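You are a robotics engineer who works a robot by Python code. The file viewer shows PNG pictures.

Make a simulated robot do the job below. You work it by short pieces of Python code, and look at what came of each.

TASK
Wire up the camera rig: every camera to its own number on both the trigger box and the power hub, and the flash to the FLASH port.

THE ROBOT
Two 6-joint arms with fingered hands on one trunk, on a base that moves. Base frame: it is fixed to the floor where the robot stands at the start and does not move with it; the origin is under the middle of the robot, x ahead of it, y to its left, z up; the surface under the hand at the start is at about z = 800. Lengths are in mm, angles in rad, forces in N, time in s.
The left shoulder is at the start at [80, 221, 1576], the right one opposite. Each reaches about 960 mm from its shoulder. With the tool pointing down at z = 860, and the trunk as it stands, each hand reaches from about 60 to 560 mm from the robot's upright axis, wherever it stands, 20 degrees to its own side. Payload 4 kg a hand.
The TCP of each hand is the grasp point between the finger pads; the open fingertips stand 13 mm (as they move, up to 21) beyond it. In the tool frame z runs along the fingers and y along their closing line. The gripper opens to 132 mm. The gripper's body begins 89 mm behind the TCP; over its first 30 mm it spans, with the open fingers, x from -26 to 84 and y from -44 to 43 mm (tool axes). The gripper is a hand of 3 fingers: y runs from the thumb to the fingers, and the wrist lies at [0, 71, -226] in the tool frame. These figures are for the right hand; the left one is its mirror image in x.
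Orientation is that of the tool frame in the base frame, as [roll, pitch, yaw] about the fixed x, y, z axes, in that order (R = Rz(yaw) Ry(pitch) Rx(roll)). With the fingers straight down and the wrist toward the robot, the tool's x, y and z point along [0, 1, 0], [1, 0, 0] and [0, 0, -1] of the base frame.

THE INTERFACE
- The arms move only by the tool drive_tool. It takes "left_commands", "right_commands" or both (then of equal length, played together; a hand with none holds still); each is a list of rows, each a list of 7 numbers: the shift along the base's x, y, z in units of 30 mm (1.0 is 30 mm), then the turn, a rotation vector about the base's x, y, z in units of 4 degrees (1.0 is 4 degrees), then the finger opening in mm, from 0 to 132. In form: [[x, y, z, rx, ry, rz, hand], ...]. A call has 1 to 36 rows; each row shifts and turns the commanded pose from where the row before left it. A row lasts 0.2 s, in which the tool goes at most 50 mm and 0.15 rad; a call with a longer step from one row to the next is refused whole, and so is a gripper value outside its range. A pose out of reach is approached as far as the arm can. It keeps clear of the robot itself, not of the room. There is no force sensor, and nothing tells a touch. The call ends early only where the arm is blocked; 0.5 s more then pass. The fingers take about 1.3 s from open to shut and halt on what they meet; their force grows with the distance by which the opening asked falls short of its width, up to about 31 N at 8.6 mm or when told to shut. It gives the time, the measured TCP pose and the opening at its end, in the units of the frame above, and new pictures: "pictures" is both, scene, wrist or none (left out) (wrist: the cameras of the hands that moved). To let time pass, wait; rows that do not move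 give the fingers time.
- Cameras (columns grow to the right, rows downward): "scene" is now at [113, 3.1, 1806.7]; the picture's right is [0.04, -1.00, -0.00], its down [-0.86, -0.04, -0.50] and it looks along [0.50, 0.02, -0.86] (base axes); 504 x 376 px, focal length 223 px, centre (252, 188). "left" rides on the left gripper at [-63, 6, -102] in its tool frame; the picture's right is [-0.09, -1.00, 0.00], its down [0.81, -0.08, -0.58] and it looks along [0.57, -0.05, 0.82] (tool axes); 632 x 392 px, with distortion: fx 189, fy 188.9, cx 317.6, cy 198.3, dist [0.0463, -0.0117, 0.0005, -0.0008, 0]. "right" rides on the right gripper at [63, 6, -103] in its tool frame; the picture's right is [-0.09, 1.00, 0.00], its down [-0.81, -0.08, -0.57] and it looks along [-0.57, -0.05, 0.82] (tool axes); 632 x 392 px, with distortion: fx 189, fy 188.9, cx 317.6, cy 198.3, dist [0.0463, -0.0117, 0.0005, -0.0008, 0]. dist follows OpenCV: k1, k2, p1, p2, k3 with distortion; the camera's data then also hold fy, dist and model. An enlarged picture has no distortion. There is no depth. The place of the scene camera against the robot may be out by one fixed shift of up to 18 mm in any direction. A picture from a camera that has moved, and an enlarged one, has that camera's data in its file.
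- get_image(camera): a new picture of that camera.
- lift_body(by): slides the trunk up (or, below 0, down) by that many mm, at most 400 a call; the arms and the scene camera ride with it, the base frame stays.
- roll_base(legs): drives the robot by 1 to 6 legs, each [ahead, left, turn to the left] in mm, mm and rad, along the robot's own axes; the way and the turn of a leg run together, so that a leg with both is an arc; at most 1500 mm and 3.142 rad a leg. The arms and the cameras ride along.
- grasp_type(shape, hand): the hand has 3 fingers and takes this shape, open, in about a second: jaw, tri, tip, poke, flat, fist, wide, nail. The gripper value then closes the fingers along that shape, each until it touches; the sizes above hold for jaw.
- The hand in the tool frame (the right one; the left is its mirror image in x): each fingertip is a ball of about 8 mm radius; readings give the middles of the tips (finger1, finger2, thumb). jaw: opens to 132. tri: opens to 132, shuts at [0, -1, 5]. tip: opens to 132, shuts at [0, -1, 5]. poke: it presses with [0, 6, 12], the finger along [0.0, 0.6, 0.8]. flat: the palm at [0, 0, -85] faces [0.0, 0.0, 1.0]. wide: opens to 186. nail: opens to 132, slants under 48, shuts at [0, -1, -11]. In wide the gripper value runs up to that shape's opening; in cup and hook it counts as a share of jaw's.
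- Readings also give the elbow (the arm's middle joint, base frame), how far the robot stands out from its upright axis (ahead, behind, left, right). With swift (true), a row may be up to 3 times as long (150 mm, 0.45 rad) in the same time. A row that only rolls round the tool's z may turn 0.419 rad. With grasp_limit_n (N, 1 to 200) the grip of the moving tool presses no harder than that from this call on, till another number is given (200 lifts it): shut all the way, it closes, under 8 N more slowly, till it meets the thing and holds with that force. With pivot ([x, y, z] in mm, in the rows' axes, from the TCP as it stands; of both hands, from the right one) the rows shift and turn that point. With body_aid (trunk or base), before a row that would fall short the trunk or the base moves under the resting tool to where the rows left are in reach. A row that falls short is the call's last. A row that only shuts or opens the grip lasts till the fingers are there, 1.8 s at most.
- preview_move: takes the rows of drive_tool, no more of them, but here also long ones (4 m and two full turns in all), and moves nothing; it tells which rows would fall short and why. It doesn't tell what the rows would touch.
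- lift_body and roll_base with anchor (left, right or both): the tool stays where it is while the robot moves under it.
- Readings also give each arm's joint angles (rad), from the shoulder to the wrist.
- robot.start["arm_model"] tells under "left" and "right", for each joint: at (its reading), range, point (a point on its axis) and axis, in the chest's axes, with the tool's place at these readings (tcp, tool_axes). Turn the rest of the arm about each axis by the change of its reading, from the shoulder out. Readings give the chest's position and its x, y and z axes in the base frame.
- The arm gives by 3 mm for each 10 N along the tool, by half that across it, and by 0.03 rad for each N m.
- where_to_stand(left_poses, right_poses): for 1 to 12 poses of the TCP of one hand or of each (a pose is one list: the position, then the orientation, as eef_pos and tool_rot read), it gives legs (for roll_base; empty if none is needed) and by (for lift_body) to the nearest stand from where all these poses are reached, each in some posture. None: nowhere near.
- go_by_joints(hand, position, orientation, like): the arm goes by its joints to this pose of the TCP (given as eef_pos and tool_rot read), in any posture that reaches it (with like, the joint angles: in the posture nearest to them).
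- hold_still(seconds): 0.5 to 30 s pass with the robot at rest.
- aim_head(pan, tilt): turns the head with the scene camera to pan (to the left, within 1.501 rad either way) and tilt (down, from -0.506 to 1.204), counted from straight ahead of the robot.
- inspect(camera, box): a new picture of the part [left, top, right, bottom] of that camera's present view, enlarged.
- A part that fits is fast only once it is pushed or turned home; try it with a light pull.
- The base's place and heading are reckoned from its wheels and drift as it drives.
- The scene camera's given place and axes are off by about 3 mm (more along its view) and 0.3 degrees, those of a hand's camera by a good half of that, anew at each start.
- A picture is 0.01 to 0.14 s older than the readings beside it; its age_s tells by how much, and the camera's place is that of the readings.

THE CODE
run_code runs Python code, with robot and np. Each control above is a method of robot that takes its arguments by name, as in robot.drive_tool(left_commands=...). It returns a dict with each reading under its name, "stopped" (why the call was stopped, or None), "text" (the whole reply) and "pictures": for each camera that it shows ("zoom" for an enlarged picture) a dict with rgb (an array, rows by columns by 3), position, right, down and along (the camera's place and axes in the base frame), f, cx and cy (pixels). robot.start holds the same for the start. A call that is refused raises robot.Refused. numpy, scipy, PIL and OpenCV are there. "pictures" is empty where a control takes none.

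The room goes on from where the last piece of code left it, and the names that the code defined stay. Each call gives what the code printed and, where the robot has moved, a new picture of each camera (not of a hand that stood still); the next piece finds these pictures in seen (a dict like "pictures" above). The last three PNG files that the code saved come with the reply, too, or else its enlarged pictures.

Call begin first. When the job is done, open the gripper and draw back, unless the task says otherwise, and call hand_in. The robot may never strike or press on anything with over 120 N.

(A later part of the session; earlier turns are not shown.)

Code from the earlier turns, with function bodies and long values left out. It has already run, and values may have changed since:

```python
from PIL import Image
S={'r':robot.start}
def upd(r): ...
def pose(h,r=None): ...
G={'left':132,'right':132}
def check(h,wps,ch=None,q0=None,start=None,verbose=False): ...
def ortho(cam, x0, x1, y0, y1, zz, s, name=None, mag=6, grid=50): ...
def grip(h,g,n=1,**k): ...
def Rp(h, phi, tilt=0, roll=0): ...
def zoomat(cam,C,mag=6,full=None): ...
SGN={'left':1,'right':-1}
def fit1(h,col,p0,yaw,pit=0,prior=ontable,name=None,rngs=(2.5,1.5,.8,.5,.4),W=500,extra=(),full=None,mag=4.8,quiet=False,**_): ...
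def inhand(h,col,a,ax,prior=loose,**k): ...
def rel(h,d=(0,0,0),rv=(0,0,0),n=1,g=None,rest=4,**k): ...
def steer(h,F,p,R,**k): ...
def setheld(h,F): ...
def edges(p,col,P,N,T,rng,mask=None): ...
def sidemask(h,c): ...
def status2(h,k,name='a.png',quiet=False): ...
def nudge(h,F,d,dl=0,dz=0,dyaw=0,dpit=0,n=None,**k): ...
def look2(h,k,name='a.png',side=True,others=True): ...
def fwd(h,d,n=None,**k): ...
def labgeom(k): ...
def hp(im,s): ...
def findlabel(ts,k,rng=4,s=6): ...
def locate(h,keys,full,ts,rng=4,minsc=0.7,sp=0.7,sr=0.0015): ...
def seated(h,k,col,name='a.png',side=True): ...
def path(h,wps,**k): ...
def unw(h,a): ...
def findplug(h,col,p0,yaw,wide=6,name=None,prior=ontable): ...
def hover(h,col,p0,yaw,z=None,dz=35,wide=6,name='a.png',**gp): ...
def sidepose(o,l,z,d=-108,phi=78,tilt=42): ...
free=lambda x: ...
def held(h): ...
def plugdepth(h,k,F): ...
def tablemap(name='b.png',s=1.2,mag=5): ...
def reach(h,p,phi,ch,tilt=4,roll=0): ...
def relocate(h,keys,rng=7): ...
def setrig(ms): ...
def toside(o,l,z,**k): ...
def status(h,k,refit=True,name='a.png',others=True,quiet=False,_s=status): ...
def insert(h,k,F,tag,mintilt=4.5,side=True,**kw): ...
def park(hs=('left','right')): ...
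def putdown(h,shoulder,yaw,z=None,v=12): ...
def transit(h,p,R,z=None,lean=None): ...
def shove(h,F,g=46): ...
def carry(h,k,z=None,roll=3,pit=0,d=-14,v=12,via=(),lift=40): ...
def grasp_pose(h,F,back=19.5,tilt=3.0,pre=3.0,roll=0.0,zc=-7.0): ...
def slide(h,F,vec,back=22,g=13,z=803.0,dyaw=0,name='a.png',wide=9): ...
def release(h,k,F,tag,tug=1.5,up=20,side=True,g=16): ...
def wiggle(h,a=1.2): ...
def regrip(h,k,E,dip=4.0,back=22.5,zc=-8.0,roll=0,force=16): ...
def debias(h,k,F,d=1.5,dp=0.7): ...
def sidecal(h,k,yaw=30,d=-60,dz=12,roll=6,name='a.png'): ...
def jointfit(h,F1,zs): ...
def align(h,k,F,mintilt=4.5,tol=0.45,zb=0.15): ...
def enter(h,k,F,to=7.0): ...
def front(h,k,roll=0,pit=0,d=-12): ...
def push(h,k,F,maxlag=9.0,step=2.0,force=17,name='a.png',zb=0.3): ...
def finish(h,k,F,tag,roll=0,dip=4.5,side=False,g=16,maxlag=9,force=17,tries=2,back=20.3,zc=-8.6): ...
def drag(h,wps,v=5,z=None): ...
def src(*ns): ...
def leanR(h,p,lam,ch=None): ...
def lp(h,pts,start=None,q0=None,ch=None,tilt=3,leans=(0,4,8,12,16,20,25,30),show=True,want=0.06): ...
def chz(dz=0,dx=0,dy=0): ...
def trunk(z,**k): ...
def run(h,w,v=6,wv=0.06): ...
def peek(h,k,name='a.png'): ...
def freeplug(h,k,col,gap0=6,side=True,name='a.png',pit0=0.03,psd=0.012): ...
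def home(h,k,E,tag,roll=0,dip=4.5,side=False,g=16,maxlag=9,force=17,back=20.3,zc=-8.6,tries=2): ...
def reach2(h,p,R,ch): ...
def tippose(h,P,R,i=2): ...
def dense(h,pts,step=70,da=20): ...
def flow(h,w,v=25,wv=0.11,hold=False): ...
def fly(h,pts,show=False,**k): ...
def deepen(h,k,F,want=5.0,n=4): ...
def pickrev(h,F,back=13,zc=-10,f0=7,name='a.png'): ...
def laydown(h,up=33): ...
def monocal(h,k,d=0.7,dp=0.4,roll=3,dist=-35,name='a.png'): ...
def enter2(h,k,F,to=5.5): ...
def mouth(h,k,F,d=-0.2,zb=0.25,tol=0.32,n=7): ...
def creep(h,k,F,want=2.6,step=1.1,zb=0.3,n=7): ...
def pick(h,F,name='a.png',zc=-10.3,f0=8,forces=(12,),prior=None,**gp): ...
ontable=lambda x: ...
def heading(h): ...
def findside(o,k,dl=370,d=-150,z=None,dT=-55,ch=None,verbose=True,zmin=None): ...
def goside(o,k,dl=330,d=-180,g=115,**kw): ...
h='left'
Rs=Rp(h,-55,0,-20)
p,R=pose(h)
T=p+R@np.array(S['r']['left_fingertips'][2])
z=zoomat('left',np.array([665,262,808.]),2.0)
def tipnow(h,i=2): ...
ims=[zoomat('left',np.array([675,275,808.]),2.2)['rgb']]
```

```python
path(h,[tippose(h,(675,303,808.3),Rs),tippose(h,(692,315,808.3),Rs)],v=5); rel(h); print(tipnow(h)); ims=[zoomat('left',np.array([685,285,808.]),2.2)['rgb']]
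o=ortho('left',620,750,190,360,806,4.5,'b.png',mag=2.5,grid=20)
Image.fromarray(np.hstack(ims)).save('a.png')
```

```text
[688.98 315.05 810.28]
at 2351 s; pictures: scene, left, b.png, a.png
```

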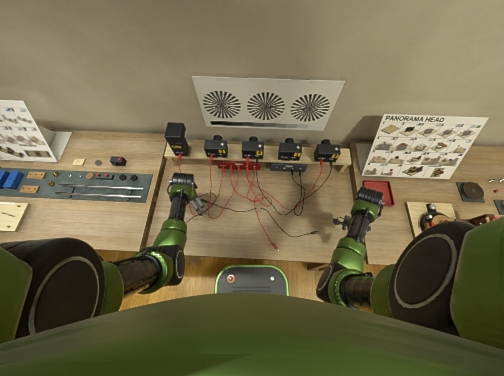

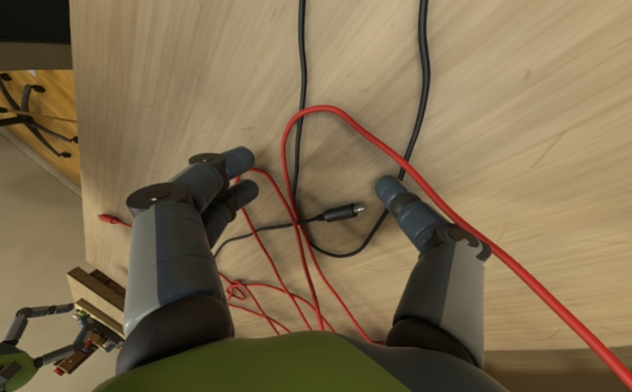

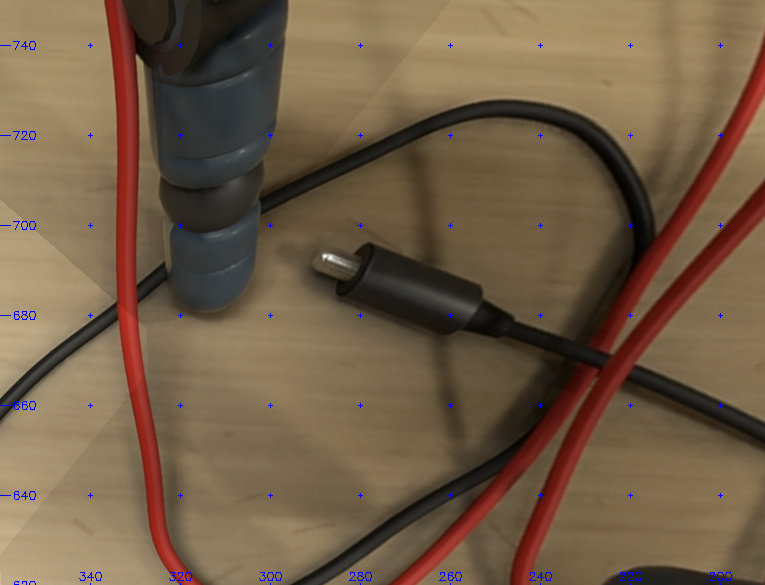

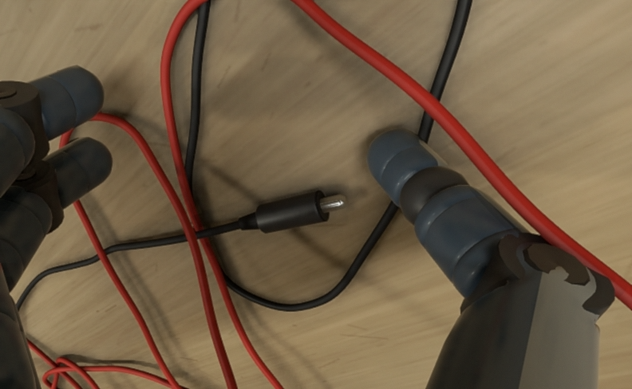

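```python
rel(h,[-6,-8,25],n=4); rel(h,[-25,-15,45],n=4)
fly(h,[(630,280,905,20,3)])
upd(robot.grasp_type(shape='nail',hand='left')); G[h]=132; grip(h,22,6)
fly(h,[(690,282,870,66,2)])
F=findplug(h,'black',[690,282],66,wide=6,name='a.png'); F['yaw']=unw(h,F['yaw']); print(F['p'],F['yaw'],F['n'])
o=ortho('left',610,750,190,360,806,4.5,'b.png',mag=2.5,grid=20)
```

```text
black shoulder [690.34 282.64 805.78] yaw 69.0 pit -0.0 n 226/252 sd [0.02 0.03 0.04] {0: (48, -0.02), 1: (59, -0.03), 2: (67, -0.09), 3: (6, -0.11), 4: (0, -0.3), 5: (16, -0.0), 6: (30, 0.01)}
[690.34 282.64 805.78] 68.99794561783517 226
at 2367 s; pictures: scene, left, a.png, b.png
```

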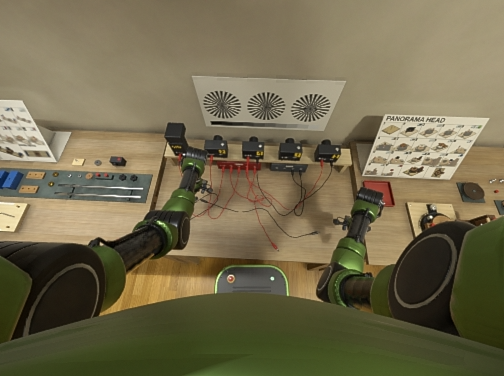

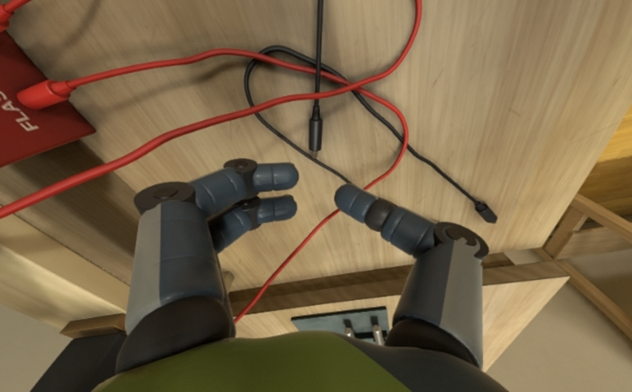

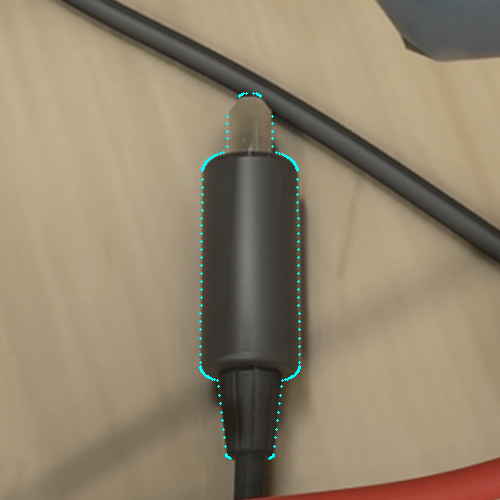

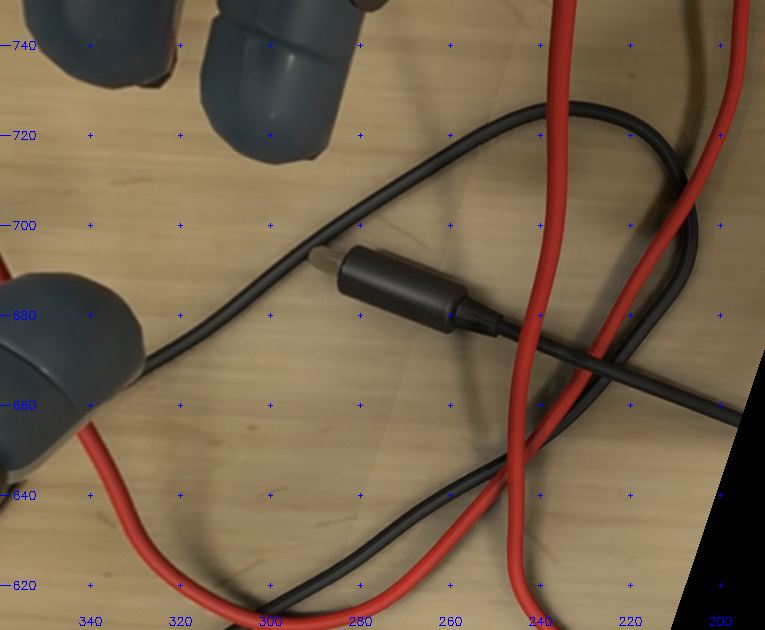

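```python
F=slide(h,F,[-20,1],back=14,z=803,dyaw=15,name='a.png'); F['yaw']=unw(h,F['yaw']); print(F['p'],F['yaw'],F['n'])
o=ortho('left',610,750,190,360,806,4.5,'b.png',mag=2.5,grid=20)
```

```text
t=2370.6 stop=None | l [685.7 268.3 809.8] rpy[-179.8   -1.1   68.8] gap 13.7 | r [ 500.6 -357.   881.5] rpy[179.7   2.9  77. ] gap 21.2
STOP None ['left hand out of reach, approached as far as the arm can: row 3 (row 3: the arm is stretched; short by 4.0 mm and 0.0 rad)']
Traceback (most recent call last):
  File "code85", line 5, in slide
    p=F1['p']-back*axv(F1['x'][3],0); p[2]=z; steer(h,F1,p,R,n=4); grip(h,8,2)
                                              ~~~~~^^^^^^^^^^^^^^
  File "code33", line 4, in steer
    a,A=toolof(h,F['zoom']); return rel(h,p-a,np.degrees(Rot.from_matrix(R@A.T).as_rotvec()),**k)
                                    ~~~^^^^^^^^^^^^^^^^^^^^^^^^^^^^^^^^^^^^^^^^^^^^^^^^^^^^^^^^^^
  File "code32", line 5, in rel
    return drive(**{h+'_commands':[row]*n+[[0,0,0,0,0,0,float(G[h])]]*rest},**{'quiet':True,**k})
  File "code5", line 9, in drive
    if not ok: raise Short()
               ^^^^^^^^^^^^^
Short
at 2371 s; pictures: scene, left, 4920_zoom.png
```

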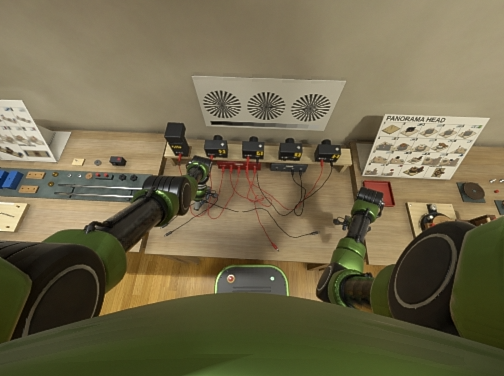

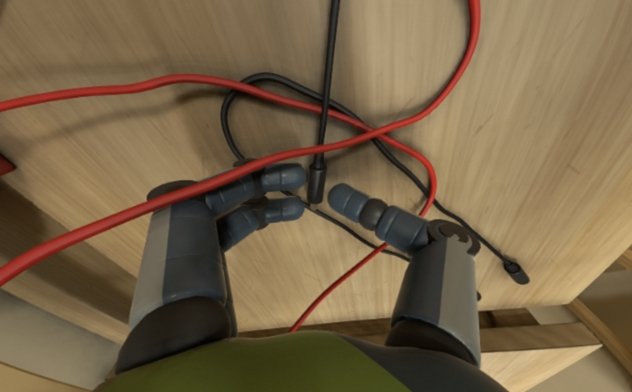

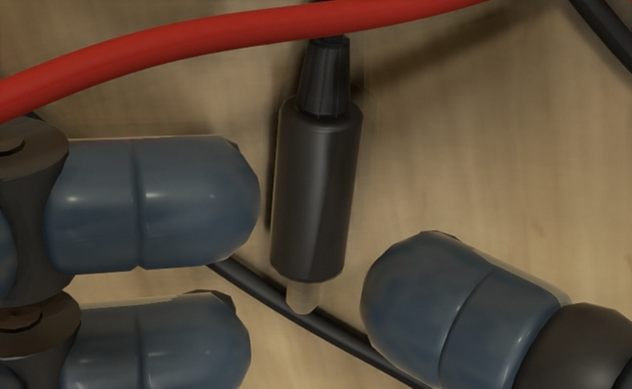

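```python
print(S['r']['left_joint angles'],S['r']['right_joint angles'],S['r']['chest position'])
rel('left',[0,0,25],n=3)
print(S['r']['left_joint angles'])
fly('right',[(560,-420,930,-70,10),(640,-550,1030,-10,25)],show=True)
print(S['r']['right_joint angles'])
```

```text
[-0.052, 0.564, 0.0, 0.288, -0.211, -1.524, -0.218] [0.564, -0.063, 0.0, 1.442, -0.281, -2.014, -0.363] [206.6, 45.9, 1587.3]
[-0.052, 0.4, 0.0, 0.681, -0.215, -1.747, -0.265]
lean/marg/elbow 8/0.07/e1.5 0/0.16/e1.5 0/0.27/e1.6 0/0.54/e1.7 0/0.85/e1.7
[0.799, 0.045, 0.0, 1.7, -0.391, -1.033, -1.962]
at 2379 s; pictures: scene, right, left
```

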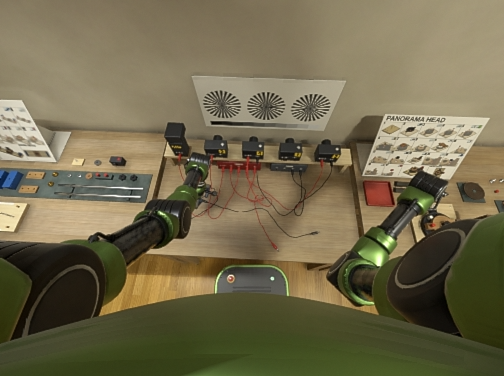

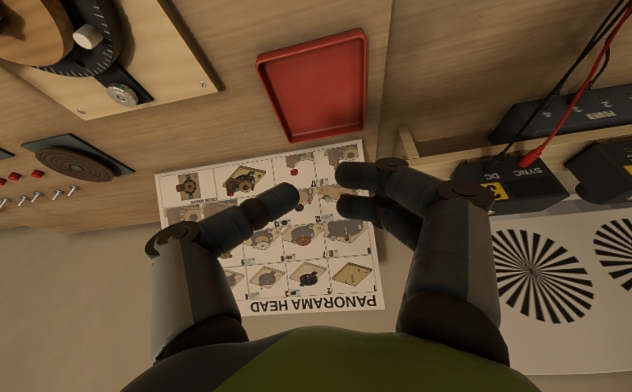

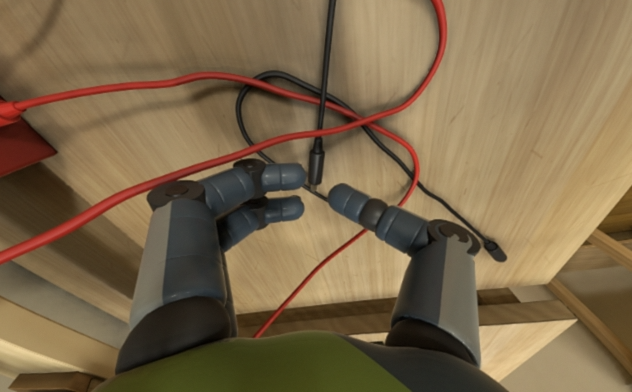

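```python
rel('right',[0,0,50],n=2)
trunk(1545,anchor='left'); print(S['r']['left_joint angles'])
F=findplug(h,'black',[690,282],69,wide=3); F['yaw']=unw(h,F['yaw'])
F=slide(h,F,[-20,1],back=14,z=803,dyaw=15,name='a.png'); F['yaw']=unw(h,F['yaw']); print(F['p'],F['yaw'],F['n'])
o=ortho('left',610,750,190,360,806,4.5,'b.png',mag=2.5,grid=20)
```

```text
chest [206.1, 45.1, 1545.5]
[-0.051, 0.305, 0.0, 0.967, -0.227, -1.932, -0.311]
black shoulder [690.84 283.08 805.78] yaw 69.2 pit -0.0 n 188/222 sd [0.03 0.04 0.04] {0: (48, -0.05), 1: (52, -0.03), 2: (47, -0.13), 3: (6, -0.09), 4: (4, -0.22), 5: (10, 0.01), 6: (21, 0.01)}
black shoulder [666.53 285.8  805.81] yaw 86.3 pit 0.0 n 116/216 sd [0.03 0.05 0.04] {0: (24, 0.1), 1: (49, 0.01), 2: (27, 0.07), 3: (4, -0.13), 4: (0, -0.29), 5: (3, 0.01), 6: (9, 0.08)}
[666.53 285.8  805.81] 86.28250405090847 116
at 2392 s; pictures: scene, right, left, a.png, b.png
```

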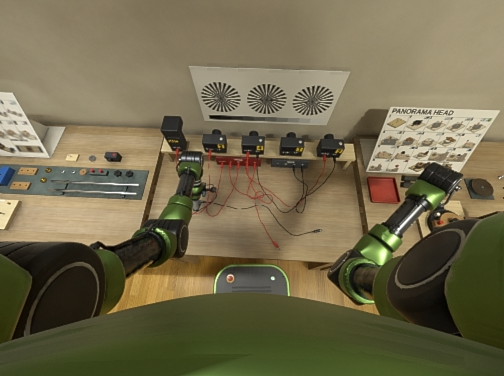

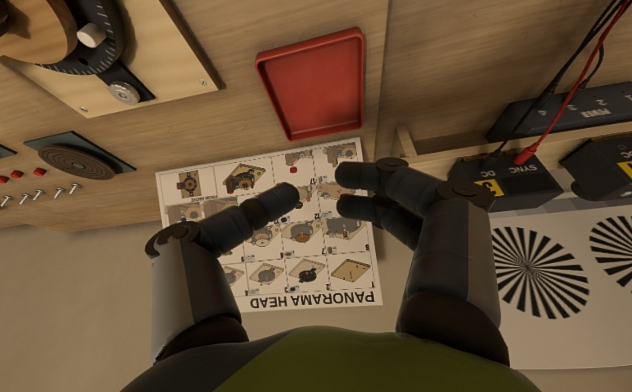

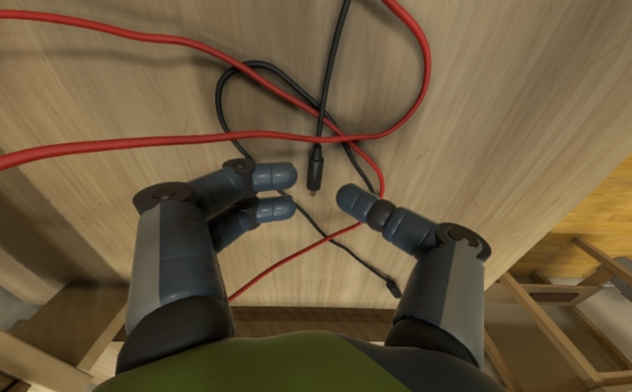

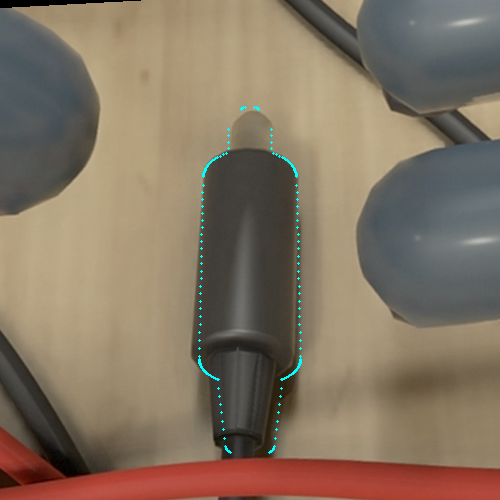

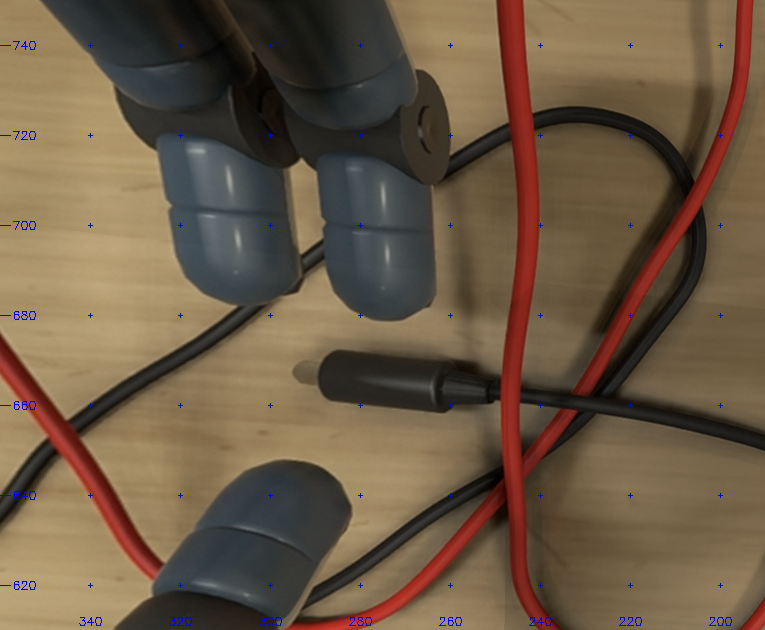

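```python
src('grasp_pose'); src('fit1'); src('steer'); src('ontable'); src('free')
F2=fit1(h,'black',F['p'],F['yaw'],-12,prior=free,name='a.png',rngs=(3,2,1.2,.8,.5,.4)); print(F2['p'],F2['yaw'],F2['pit'],F2['n'])
```

```text
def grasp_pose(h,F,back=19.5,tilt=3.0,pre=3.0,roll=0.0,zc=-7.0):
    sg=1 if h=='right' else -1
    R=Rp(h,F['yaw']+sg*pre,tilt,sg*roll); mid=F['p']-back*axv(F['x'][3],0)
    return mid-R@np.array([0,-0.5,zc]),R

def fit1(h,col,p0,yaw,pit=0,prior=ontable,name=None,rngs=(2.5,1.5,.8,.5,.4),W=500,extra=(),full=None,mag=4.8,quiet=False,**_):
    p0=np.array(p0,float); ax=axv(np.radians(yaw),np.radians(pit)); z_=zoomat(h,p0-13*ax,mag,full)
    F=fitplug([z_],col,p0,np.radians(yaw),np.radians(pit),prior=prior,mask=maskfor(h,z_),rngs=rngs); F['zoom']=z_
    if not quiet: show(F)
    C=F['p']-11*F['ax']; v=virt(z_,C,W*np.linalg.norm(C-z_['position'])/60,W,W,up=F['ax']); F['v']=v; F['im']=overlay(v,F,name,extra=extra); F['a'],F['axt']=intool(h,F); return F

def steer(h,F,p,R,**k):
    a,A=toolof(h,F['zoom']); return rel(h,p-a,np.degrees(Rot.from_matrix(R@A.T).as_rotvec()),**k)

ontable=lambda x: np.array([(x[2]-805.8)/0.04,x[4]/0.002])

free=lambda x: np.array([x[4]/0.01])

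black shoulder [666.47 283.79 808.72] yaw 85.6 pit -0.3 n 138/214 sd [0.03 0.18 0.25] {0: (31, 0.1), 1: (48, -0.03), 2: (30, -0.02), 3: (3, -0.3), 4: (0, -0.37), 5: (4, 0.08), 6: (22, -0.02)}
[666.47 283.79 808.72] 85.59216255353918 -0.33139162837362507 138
at 2392 s; pictures: a.png
```

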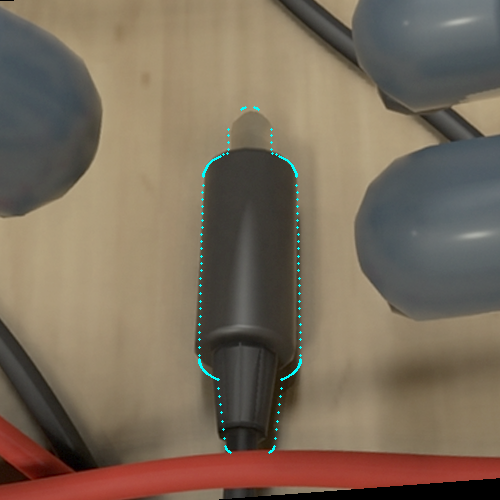

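```python
nose=lambda x: np.array([(x[2]-805.7)/0.3,(x[4]+0.25)/0.3])
for p0 in (-10,-18,-25):
    F2=fit1(h,'black',[666.3,286,805.8],F['yaw'],p0,prior=nose,name='a.png',rngs=(3,2,1.2,.8,.5,.4)); print(F2['p'],F2['yaw'],F2['pit'],F2['n'])
```

```text
black shoulder [666.53 285.53 806.17] yaw 85.9 pit -0.0 n 116/204 sd [0.03 0.21 0.25] {0: (24, 0.16), 1: (45, 0.01), 2: (31, 0.04), 3: (3, -0.22), 4: (0, -0.49), 5: (2, -0.28), 6: (11, 0.09)}
[666.53 285.53 806.17] 85.8899029719733 -0.03279428363129746 116
black shoulder [666.65 286.08 805.29] yaw 83.9 pit -3.3 n 180/198 sd [0.03 0.17 0.21] {0: (47, -0.03), 1: (46, 0.01), 2: (42, -0.03), 3: (5, -0.05), 4: (5, -0.2), 5: (15, -0.04), 6: (20, 0.02)}
[666.65 286.08 805.29] 83.92579091880033 -3.2796921461016857 180
black shoulder [666.65 286.12 805.26] yaw 83.9 pit -3.2 n 179/198 sd [0.03 0.17 0.21] {0: (48, -0.03), 1: (46, 0.0), 2: (42, -0.03), 3: (5, -0.03), 4: (2, -0.21), 5: (16, -0.04), 6: (20, 0.01)}
[666.65 286.12 805.26] 83.92926426893308 -3.1843532970515005 179
at 2392 s; pictures: a.png
```

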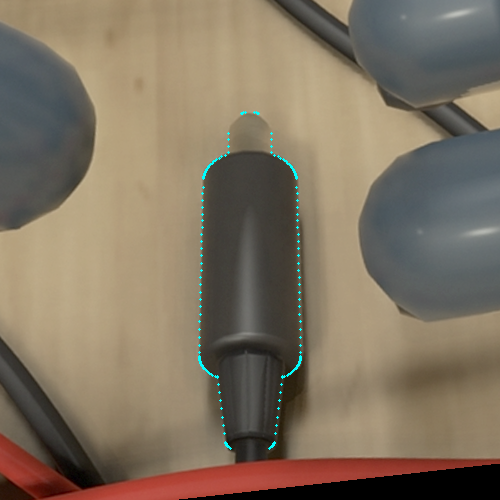

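```python
nose=lambda x: np.array([(x[2]-805.7)/0.15,(x[4]+0.04)/0.06])
def pick2(h,F,name='a.png',zc=-10.3,f0=8,forces=(12,),prior=nose,**gp):
    col=F['col']
    p,R=grasp_pose(h,F,**gp); steer(h,F,p+[0,0,14],R,n=3)
    F=fit1(h,col,F['p'],F['yaw'],F['pit'],prior=prior,quiet=True,rngs=(3,2,1.2,.8,.5,.4)); F['yaw']=unw(h,F['yaw']); p,R=grasp_pose(h,F,**gp); steer(h,F,p+[0,0,5],R,n=2)
    F=fit1(h,col,F['p'],F['yaw'],F['pit'],prior=prior,quiet=True); print('above',F['a'],F['p'],F['pit'],F['n']); assert F['n']>80
    p,R=grasp_pose(h,F,zc=zc,**gp); steer(h,F,p,R,n=3)
    F=fit1(h,col,F['p'],F['yaw'],F['pit'],prior=prior,quiet=True); print('down',F['a'],F['n'],'zmid %.1f'%(F['a'][2]-F['axt'][2]*F['a'][0]/SGN[h]))
    grip(h,0,1,grasp_limit_n=f0); grip(h,0,4); gaps=[S['r'][h+'_finger_gap']]
    rel(h,[0,0,12],n=3); gaps+=[S['r'][h+'_finger_gap']]
    for f in forces: gaps.append(grip(h,0,5,grasp_limit_n=f)[h+'_finger_gap'])
    print('gaps',gaps); held(h)
    Fb=inhand(h,col,F['a'],F['axt']); setheld(h,Fb); Image.fromarray(np.hstack([F['im'],Fb['im']])).save(name); return Fb
grip(h,22,2)
F2['yaw']=unw(h,F2['yaw'])
Fb=pick2(h,F2,back=14,tilt=0,pre=0.5,zc=-10.0)
```

```text
above [13.48 -0.55 -2.81] [667.42 288.42 805.6 ] -1.7180316085721963 178
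down [12.99  0.34 -6.78] 164 zmid -7.6
gaps [10.4, 9.7, 8.5]
  in tool [13.25 -0.49 -7.44] yaw 0.1 dip 4.3 tip [22.23 -0.47 -6.76] n 91 | world [667.42 286.85 813.57] 83.3 -4.2
at 2401 s; pictures: scene, left, a.png
```

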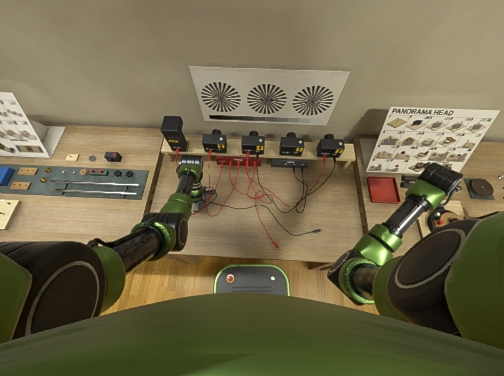

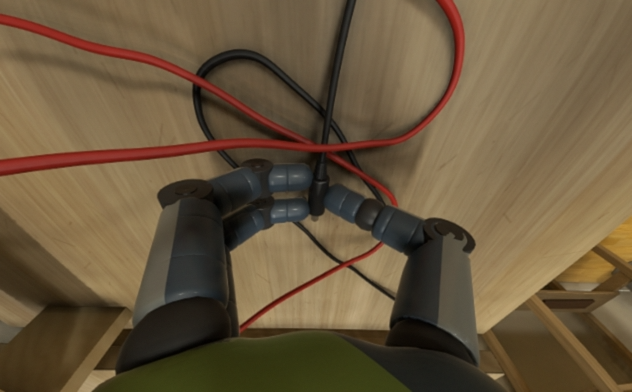

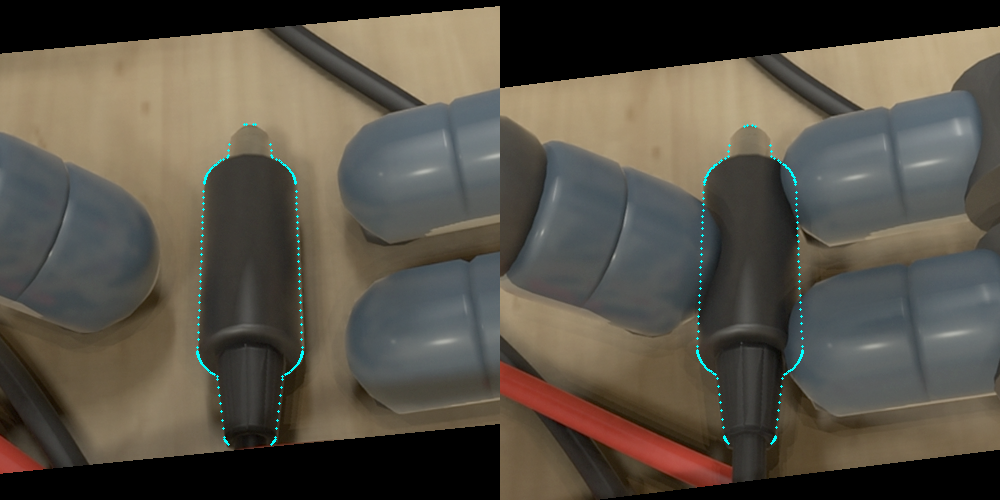

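```python
fly(h,[(660,278,816,86,1),(600,280,817,98,1),(530,255,813,108,1)],v=9,hold=True,show=True)
M=ortho('scene',440,780,0,480,804,2.4,'b.png',mag=5)
```

```text
lean/marg/elbow 0/0.09/e0.9 4/0.07/e1.3 4/0.07/e1.4 4/0.09/e1.5
gaps [8.5] 8.5 [530.3 254.8 813.2]
at 2407 s; pictures: scene, left, b.png
```

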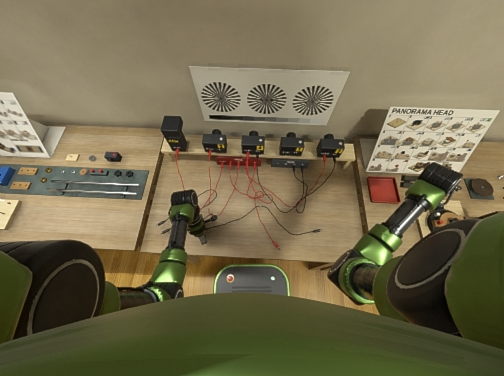

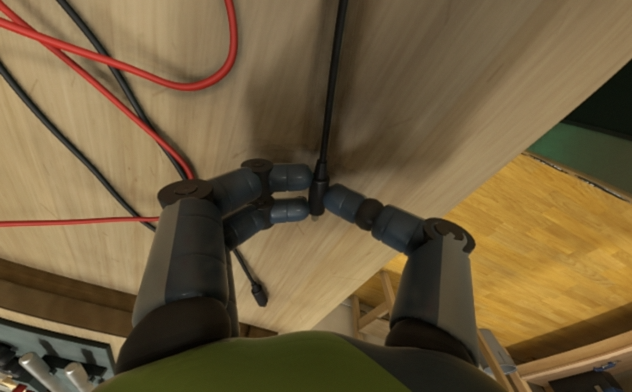

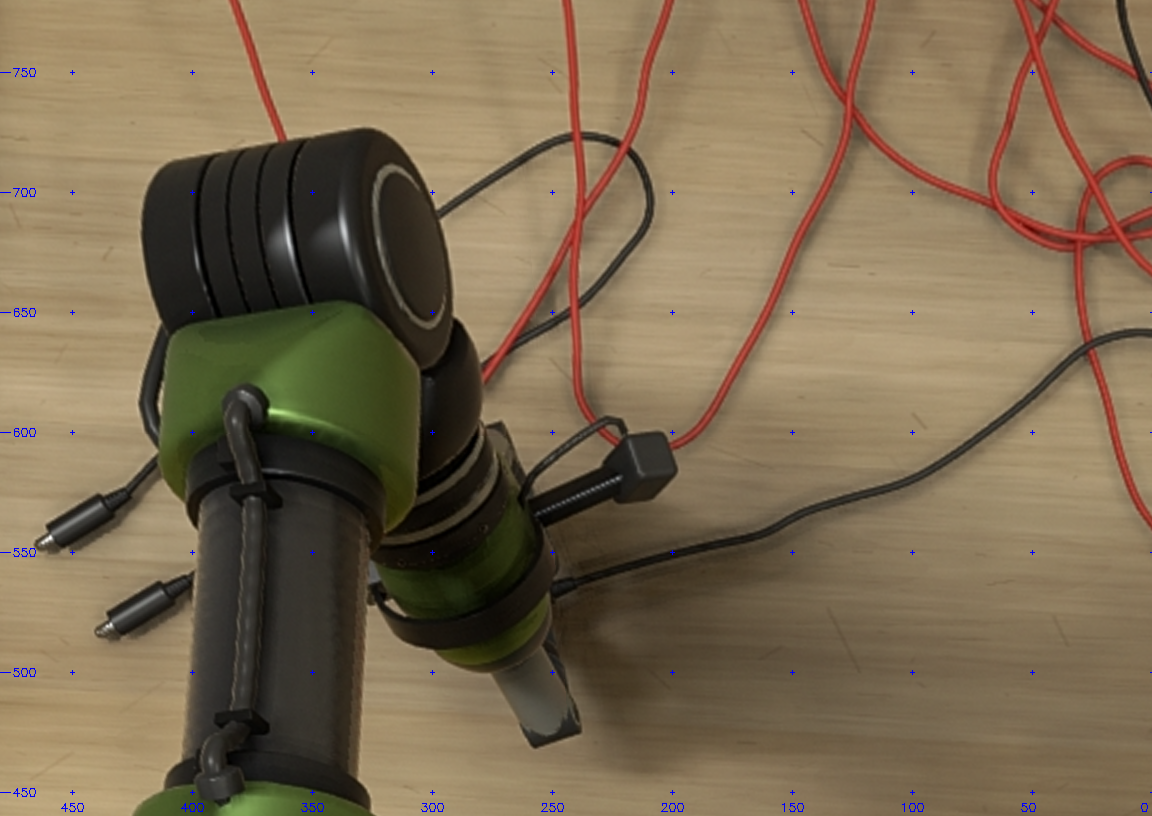

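```python
fly(h,[(500,325,813,108,1)],v=8,hold=True,show=True)
fly(h,[(500,260,816,80,1),(515,190,816,45,1),(545,150,812,15,1)],v=10,hold=True,show=True)
print(pose(h)[0],np.degrees(np.arccos(-pose(h)[1][2,2])))
M=ortho('scene',420,780,-300,400,804,1.8,'b.png',mag=5)
```

```text
lean/marg/elbow 4/0.08/e1.5 4/0.08/e1.5
gaps [8.5] 8.5 [500.  326.2 811. ]
lean/marg/elbow 4/0.08/e1.5 4/0.07/e1.5 4/0.08/e1.5 4/0.11/e1.5 0/0.11/e1.4 0/0.17/e1.3
gaps [8.3] 8.2 [544.6 149.8 813. ]
[544.6 149.8 813. ] 1.0253779884610212
at 2418 s; pictures: scene, left, b.png
```

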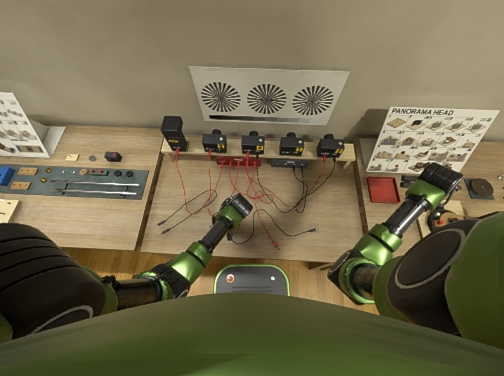

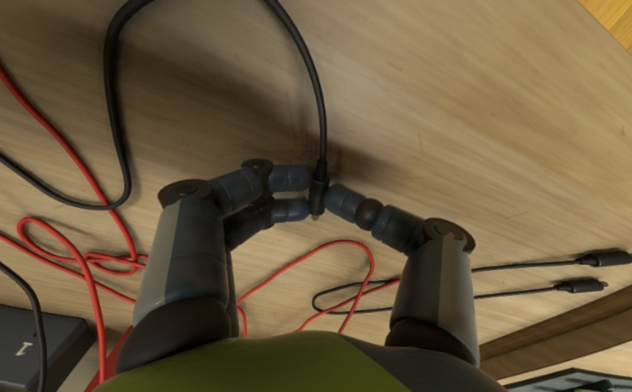

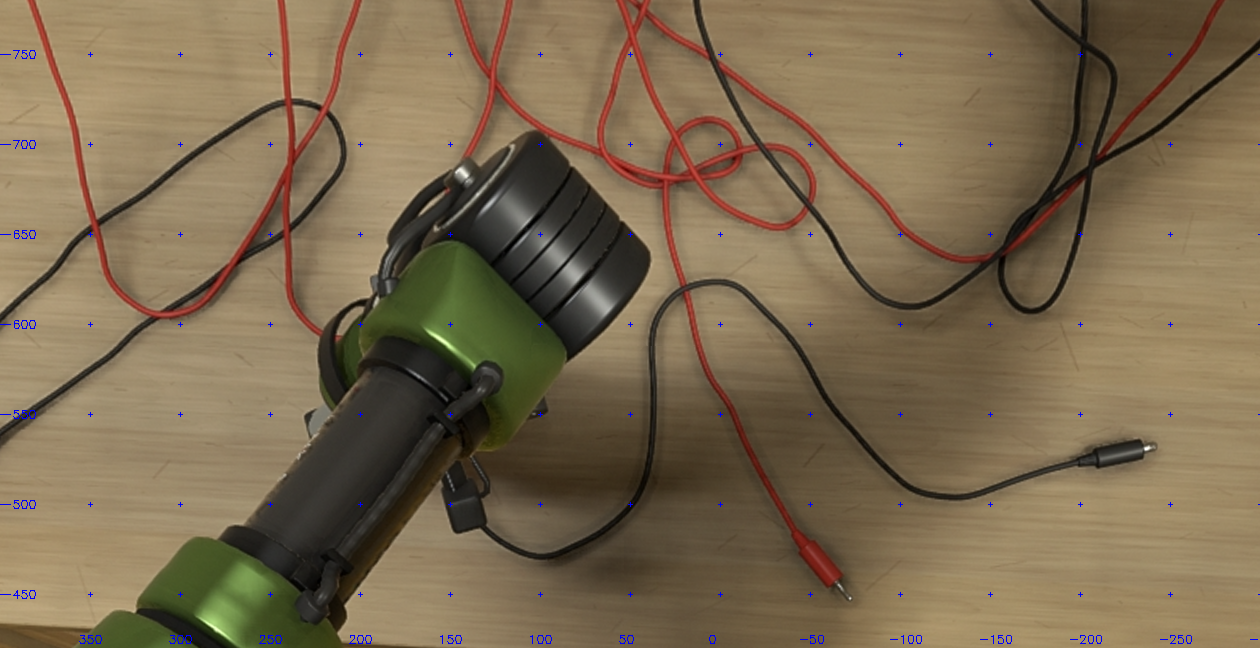

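```python
fly(h,[(580,125,810,8,1)],v=10,hold=True)
laydown(h)
F=findplug(h,'black',[593,127],8,wide=12,name='a.png'); print(F['p'],F['yaw'],F['n'])
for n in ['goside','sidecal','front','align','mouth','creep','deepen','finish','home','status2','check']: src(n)
```

```text
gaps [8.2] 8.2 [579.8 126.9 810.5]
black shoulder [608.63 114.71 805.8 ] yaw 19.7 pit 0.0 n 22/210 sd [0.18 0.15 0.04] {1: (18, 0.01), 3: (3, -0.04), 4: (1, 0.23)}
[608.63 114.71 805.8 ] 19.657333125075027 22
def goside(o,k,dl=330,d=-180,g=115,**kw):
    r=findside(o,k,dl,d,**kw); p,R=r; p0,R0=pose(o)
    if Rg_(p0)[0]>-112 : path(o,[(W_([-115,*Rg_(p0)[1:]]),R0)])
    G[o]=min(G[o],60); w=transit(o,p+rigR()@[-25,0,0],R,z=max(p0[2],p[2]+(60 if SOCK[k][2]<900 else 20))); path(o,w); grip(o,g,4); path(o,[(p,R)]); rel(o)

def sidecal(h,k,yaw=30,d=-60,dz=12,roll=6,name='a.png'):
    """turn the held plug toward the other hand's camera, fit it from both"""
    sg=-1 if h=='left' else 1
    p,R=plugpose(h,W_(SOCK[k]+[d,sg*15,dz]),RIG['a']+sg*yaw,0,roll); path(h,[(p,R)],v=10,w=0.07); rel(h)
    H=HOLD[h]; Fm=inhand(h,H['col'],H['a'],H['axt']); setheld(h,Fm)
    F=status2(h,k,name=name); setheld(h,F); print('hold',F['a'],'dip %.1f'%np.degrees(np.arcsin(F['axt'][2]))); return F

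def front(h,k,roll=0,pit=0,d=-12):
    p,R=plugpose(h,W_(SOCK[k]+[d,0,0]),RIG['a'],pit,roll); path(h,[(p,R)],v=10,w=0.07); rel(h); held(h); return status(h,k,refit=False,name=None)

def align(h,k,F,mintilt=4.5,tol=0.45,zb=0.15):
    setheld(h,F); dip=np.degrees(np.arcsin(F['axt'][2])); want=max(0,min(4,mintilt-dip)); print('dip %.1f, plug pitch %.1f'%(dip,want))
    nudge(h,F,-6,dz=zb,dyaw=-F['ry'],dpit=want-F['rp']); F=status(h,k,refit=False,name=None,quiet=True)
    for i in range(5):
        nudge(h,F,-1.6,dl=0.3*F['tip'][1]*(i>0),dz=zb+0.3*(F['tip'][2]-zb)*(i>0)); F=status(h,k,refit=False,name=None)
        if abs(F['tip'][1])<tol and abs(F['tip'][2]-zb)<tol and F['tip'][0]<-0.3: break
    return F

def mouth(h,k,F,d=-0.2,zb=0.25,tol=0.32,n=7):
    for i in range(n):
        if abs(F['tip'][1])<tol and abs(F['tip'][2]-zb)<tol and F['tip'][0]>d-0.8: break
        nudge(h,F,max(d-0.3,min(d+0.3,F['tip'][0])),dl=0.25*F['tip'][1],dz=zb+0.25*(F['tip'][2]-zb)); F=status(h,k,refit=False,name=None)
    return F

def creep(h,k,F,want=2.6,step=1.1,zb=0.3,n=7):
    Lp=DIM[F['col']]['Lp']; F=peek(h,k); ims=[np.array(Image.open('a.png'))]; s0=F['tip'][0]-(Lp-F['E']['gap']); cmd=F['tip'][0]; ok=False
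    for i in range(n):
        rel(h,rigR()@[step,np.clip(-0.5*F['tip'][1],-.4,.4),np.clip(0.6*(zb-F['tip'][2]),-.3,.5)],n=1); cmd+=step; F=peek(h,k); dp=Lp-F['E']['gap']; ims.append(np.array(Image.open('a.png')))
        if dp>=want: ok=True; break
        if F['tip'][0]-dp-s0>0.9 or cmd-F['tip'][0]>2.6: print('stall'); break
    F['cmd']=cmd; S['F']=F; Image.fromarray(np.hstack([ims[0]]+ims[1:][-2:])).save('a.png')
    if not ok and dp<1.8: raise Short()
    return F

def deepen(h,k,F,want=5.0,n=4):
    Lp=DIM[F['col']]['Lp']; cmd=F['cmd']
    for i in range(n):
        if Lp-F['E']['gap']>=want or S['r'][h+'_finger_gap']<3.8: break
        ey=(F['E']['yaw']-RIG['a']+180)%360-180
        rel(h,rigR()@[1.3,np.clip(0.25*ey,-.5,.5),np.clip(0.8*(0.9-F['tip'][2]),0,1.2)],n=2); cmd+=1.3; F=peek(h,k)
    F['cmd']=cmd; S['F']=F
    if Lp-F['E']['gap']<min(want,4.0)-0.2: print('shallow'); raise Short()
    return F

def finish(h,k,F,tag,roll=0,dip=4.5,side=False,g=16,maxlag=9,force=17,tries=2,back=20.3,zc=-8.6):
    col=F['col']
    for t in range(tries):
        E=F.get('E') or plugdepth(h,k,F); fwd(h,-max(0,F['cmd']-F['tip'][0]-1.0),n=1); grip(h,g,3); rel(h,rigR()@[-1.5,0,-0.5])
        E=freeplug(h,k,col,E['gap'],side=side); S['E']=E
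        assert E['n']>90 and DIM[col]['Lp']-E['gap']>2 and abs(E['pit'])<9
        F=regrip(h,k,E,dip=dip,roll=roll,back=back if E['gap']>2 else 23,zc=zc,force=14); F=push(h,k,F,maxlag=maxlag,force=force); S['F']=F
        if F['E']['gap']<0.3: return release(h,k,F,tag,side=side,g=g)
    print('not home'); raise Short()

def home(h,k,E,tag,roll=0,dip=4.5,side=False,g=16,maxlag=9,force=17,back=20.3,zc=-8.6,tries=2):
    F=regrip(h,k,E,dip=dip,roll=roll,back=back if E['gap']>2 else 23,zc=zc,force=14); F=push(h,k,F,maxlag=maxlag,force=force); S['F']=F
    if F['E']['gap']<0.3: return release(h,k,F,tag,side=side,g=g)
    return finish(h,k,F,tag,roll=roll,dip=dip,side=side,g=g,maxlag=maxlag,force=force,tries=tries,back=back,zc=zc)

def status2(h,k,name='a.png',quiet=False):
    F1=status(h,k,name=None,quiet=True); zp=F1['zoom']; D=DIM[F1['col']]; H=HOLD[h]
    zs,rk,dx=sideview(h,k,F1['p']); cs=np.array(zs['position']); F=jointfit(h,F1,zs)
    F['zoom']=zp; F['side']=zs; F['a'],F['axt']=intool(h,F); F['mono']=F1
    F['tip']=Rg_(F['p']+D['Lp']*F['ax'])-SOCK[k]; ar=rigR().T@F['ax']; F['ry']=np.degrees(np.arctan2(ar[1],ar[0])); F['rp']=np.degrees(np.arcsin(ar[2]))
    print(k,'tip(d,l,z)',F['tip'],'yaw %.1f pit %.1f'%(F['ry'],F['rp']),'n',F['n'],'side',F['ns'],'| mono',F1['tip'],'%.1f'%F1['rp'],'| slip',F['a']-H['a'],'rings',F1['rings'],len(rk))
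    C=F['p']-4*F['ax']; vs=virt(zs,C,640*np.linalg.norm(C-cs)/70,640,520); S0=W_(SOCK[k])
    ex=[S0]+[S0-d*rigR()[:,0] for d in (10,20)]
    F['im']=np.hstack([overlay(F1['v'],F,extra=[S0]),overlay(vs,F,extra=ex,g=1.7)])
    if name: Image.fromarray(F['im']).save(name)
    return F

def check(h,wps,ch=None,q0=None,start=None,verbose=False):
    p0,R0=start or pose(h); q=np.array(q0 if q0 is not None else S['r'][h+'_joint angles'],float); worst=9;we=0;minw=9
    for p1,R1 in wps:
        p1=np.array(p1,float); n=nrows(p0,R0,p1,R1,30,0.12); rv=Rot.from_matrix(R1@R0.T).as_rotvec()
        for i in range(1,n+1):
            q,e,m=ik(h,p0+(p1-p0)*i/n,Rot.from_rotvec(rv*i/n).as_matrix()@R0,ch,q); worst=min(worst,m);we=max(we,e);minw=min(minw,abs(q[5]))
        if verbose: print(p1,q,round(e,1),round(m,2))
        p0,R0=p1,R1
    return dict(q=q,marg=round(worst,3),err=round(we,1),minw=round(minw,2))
at 2431 s; pictures: scene, left, a.png
```

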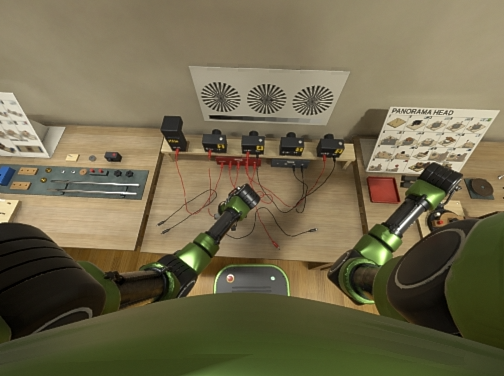

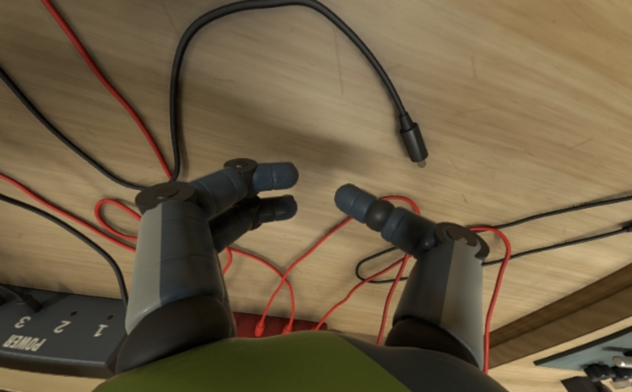

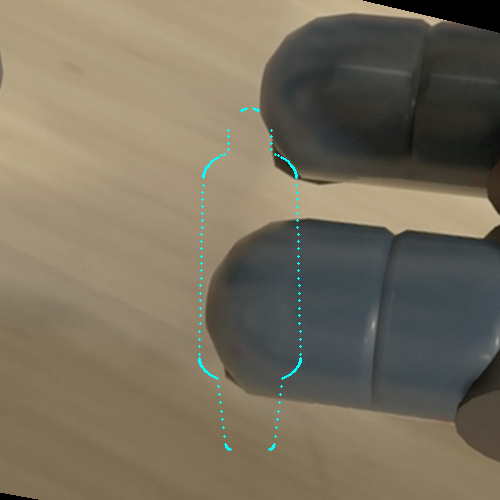

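```python
o=ortho('left',480,680,60,280,806,3.5,'b.png',mag=2,grid=20)
```

```text
at 2435 s; pictures: b.png
```

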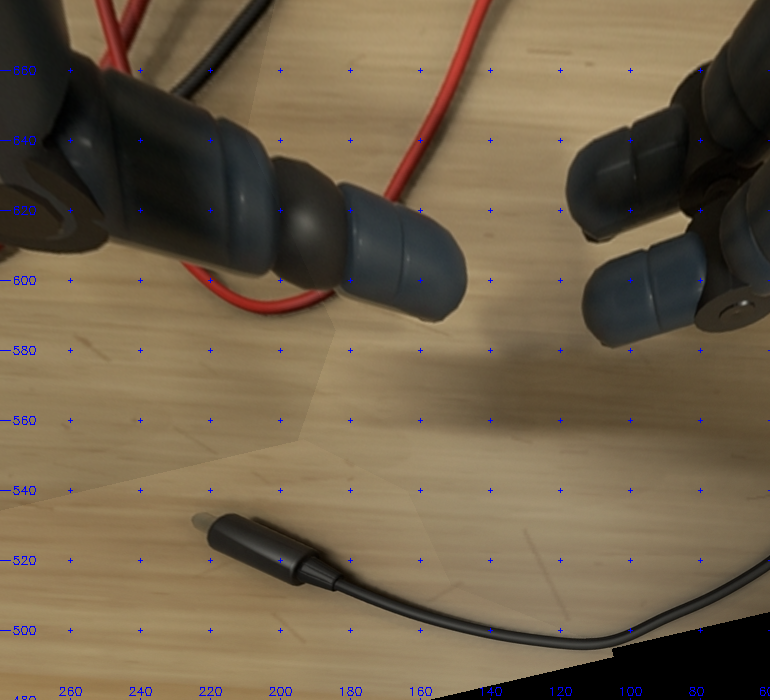

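```python
trunk(1580,anchor='left')
fly(h,[(530,208,845,64,2)],show=True)
F=findplug(h,'black',[528,218],65,wide=6,name='a.png'); F['yaw']=unw(h,F['yaw']); print(F['p'],F['yaw'],F['n'])
p,R=grasp_pose(h,F,back=15.7,tilt=1.5,pre=1); print(check(h,[(p+[0,0,14],R),(p-[0,0,4],R)]))
```

```text
chest [205.6, 45.1, 1576.9]
lean/marg/elbow 0/0.17/e1.3 0/0.08/e1.3 4/0.08/e1.4
black shoulder [530.28 219.33 805.8 ] yaw 68.8 pit -0.0 n 0/224 sd [0.21 0.72 0.04] {}
[530.28 219.33 805.8 ] 68.83613134674081 0
{'q': array([-0.29, -0.02,  0.  ,  1.14, -0.08, -1.82, -0.07]), 'marg': np.float64(0.103), 'err': np.float64(0.0), 'minw': np.float64(1.82)}
at 2446 s; pictures: scene, right, left, a.png
```

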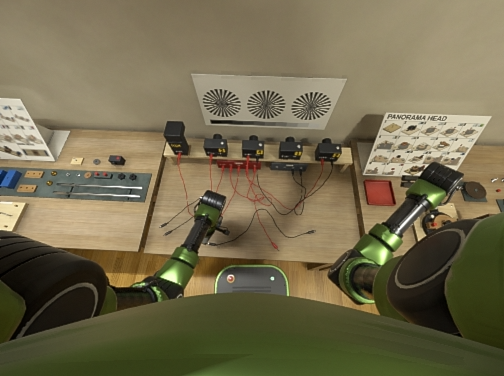

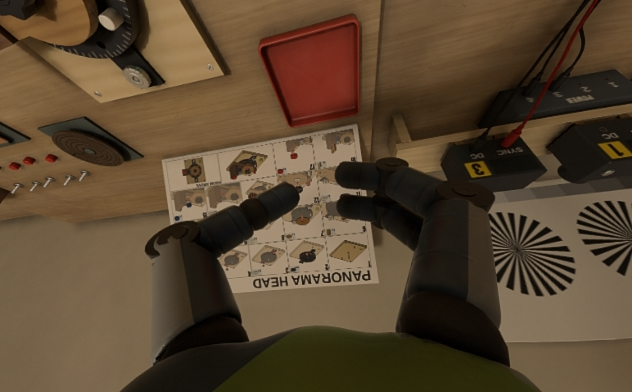

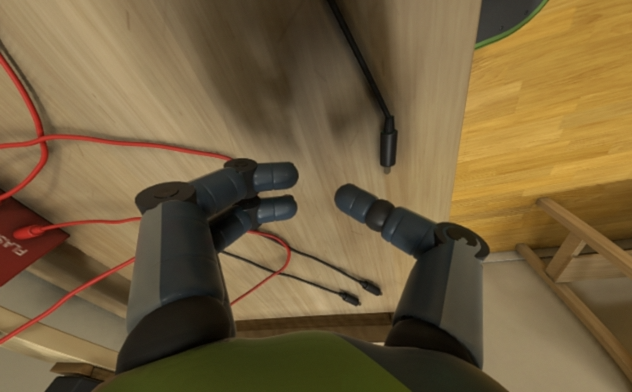

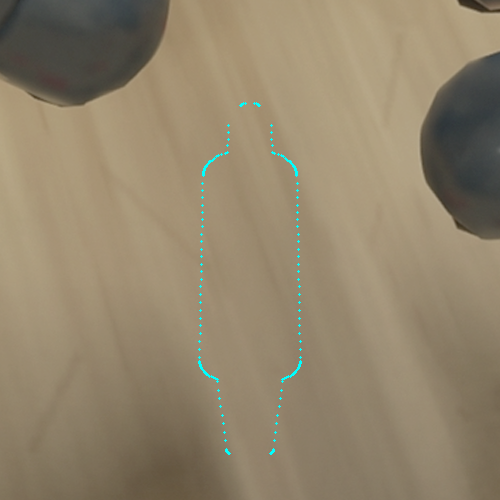

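```python
o=ortho('left',400,600,60,300,806,3.5,'b.png',mag=2,grid=20)
upd(robot.hold_still(seconds=1.0))
o=ortho('left',400,600,60,300,806,3.5,'c.png',mag=2,grid=20)
```

```text
at 2447 s; pictures: scene, b.png, c.png
```

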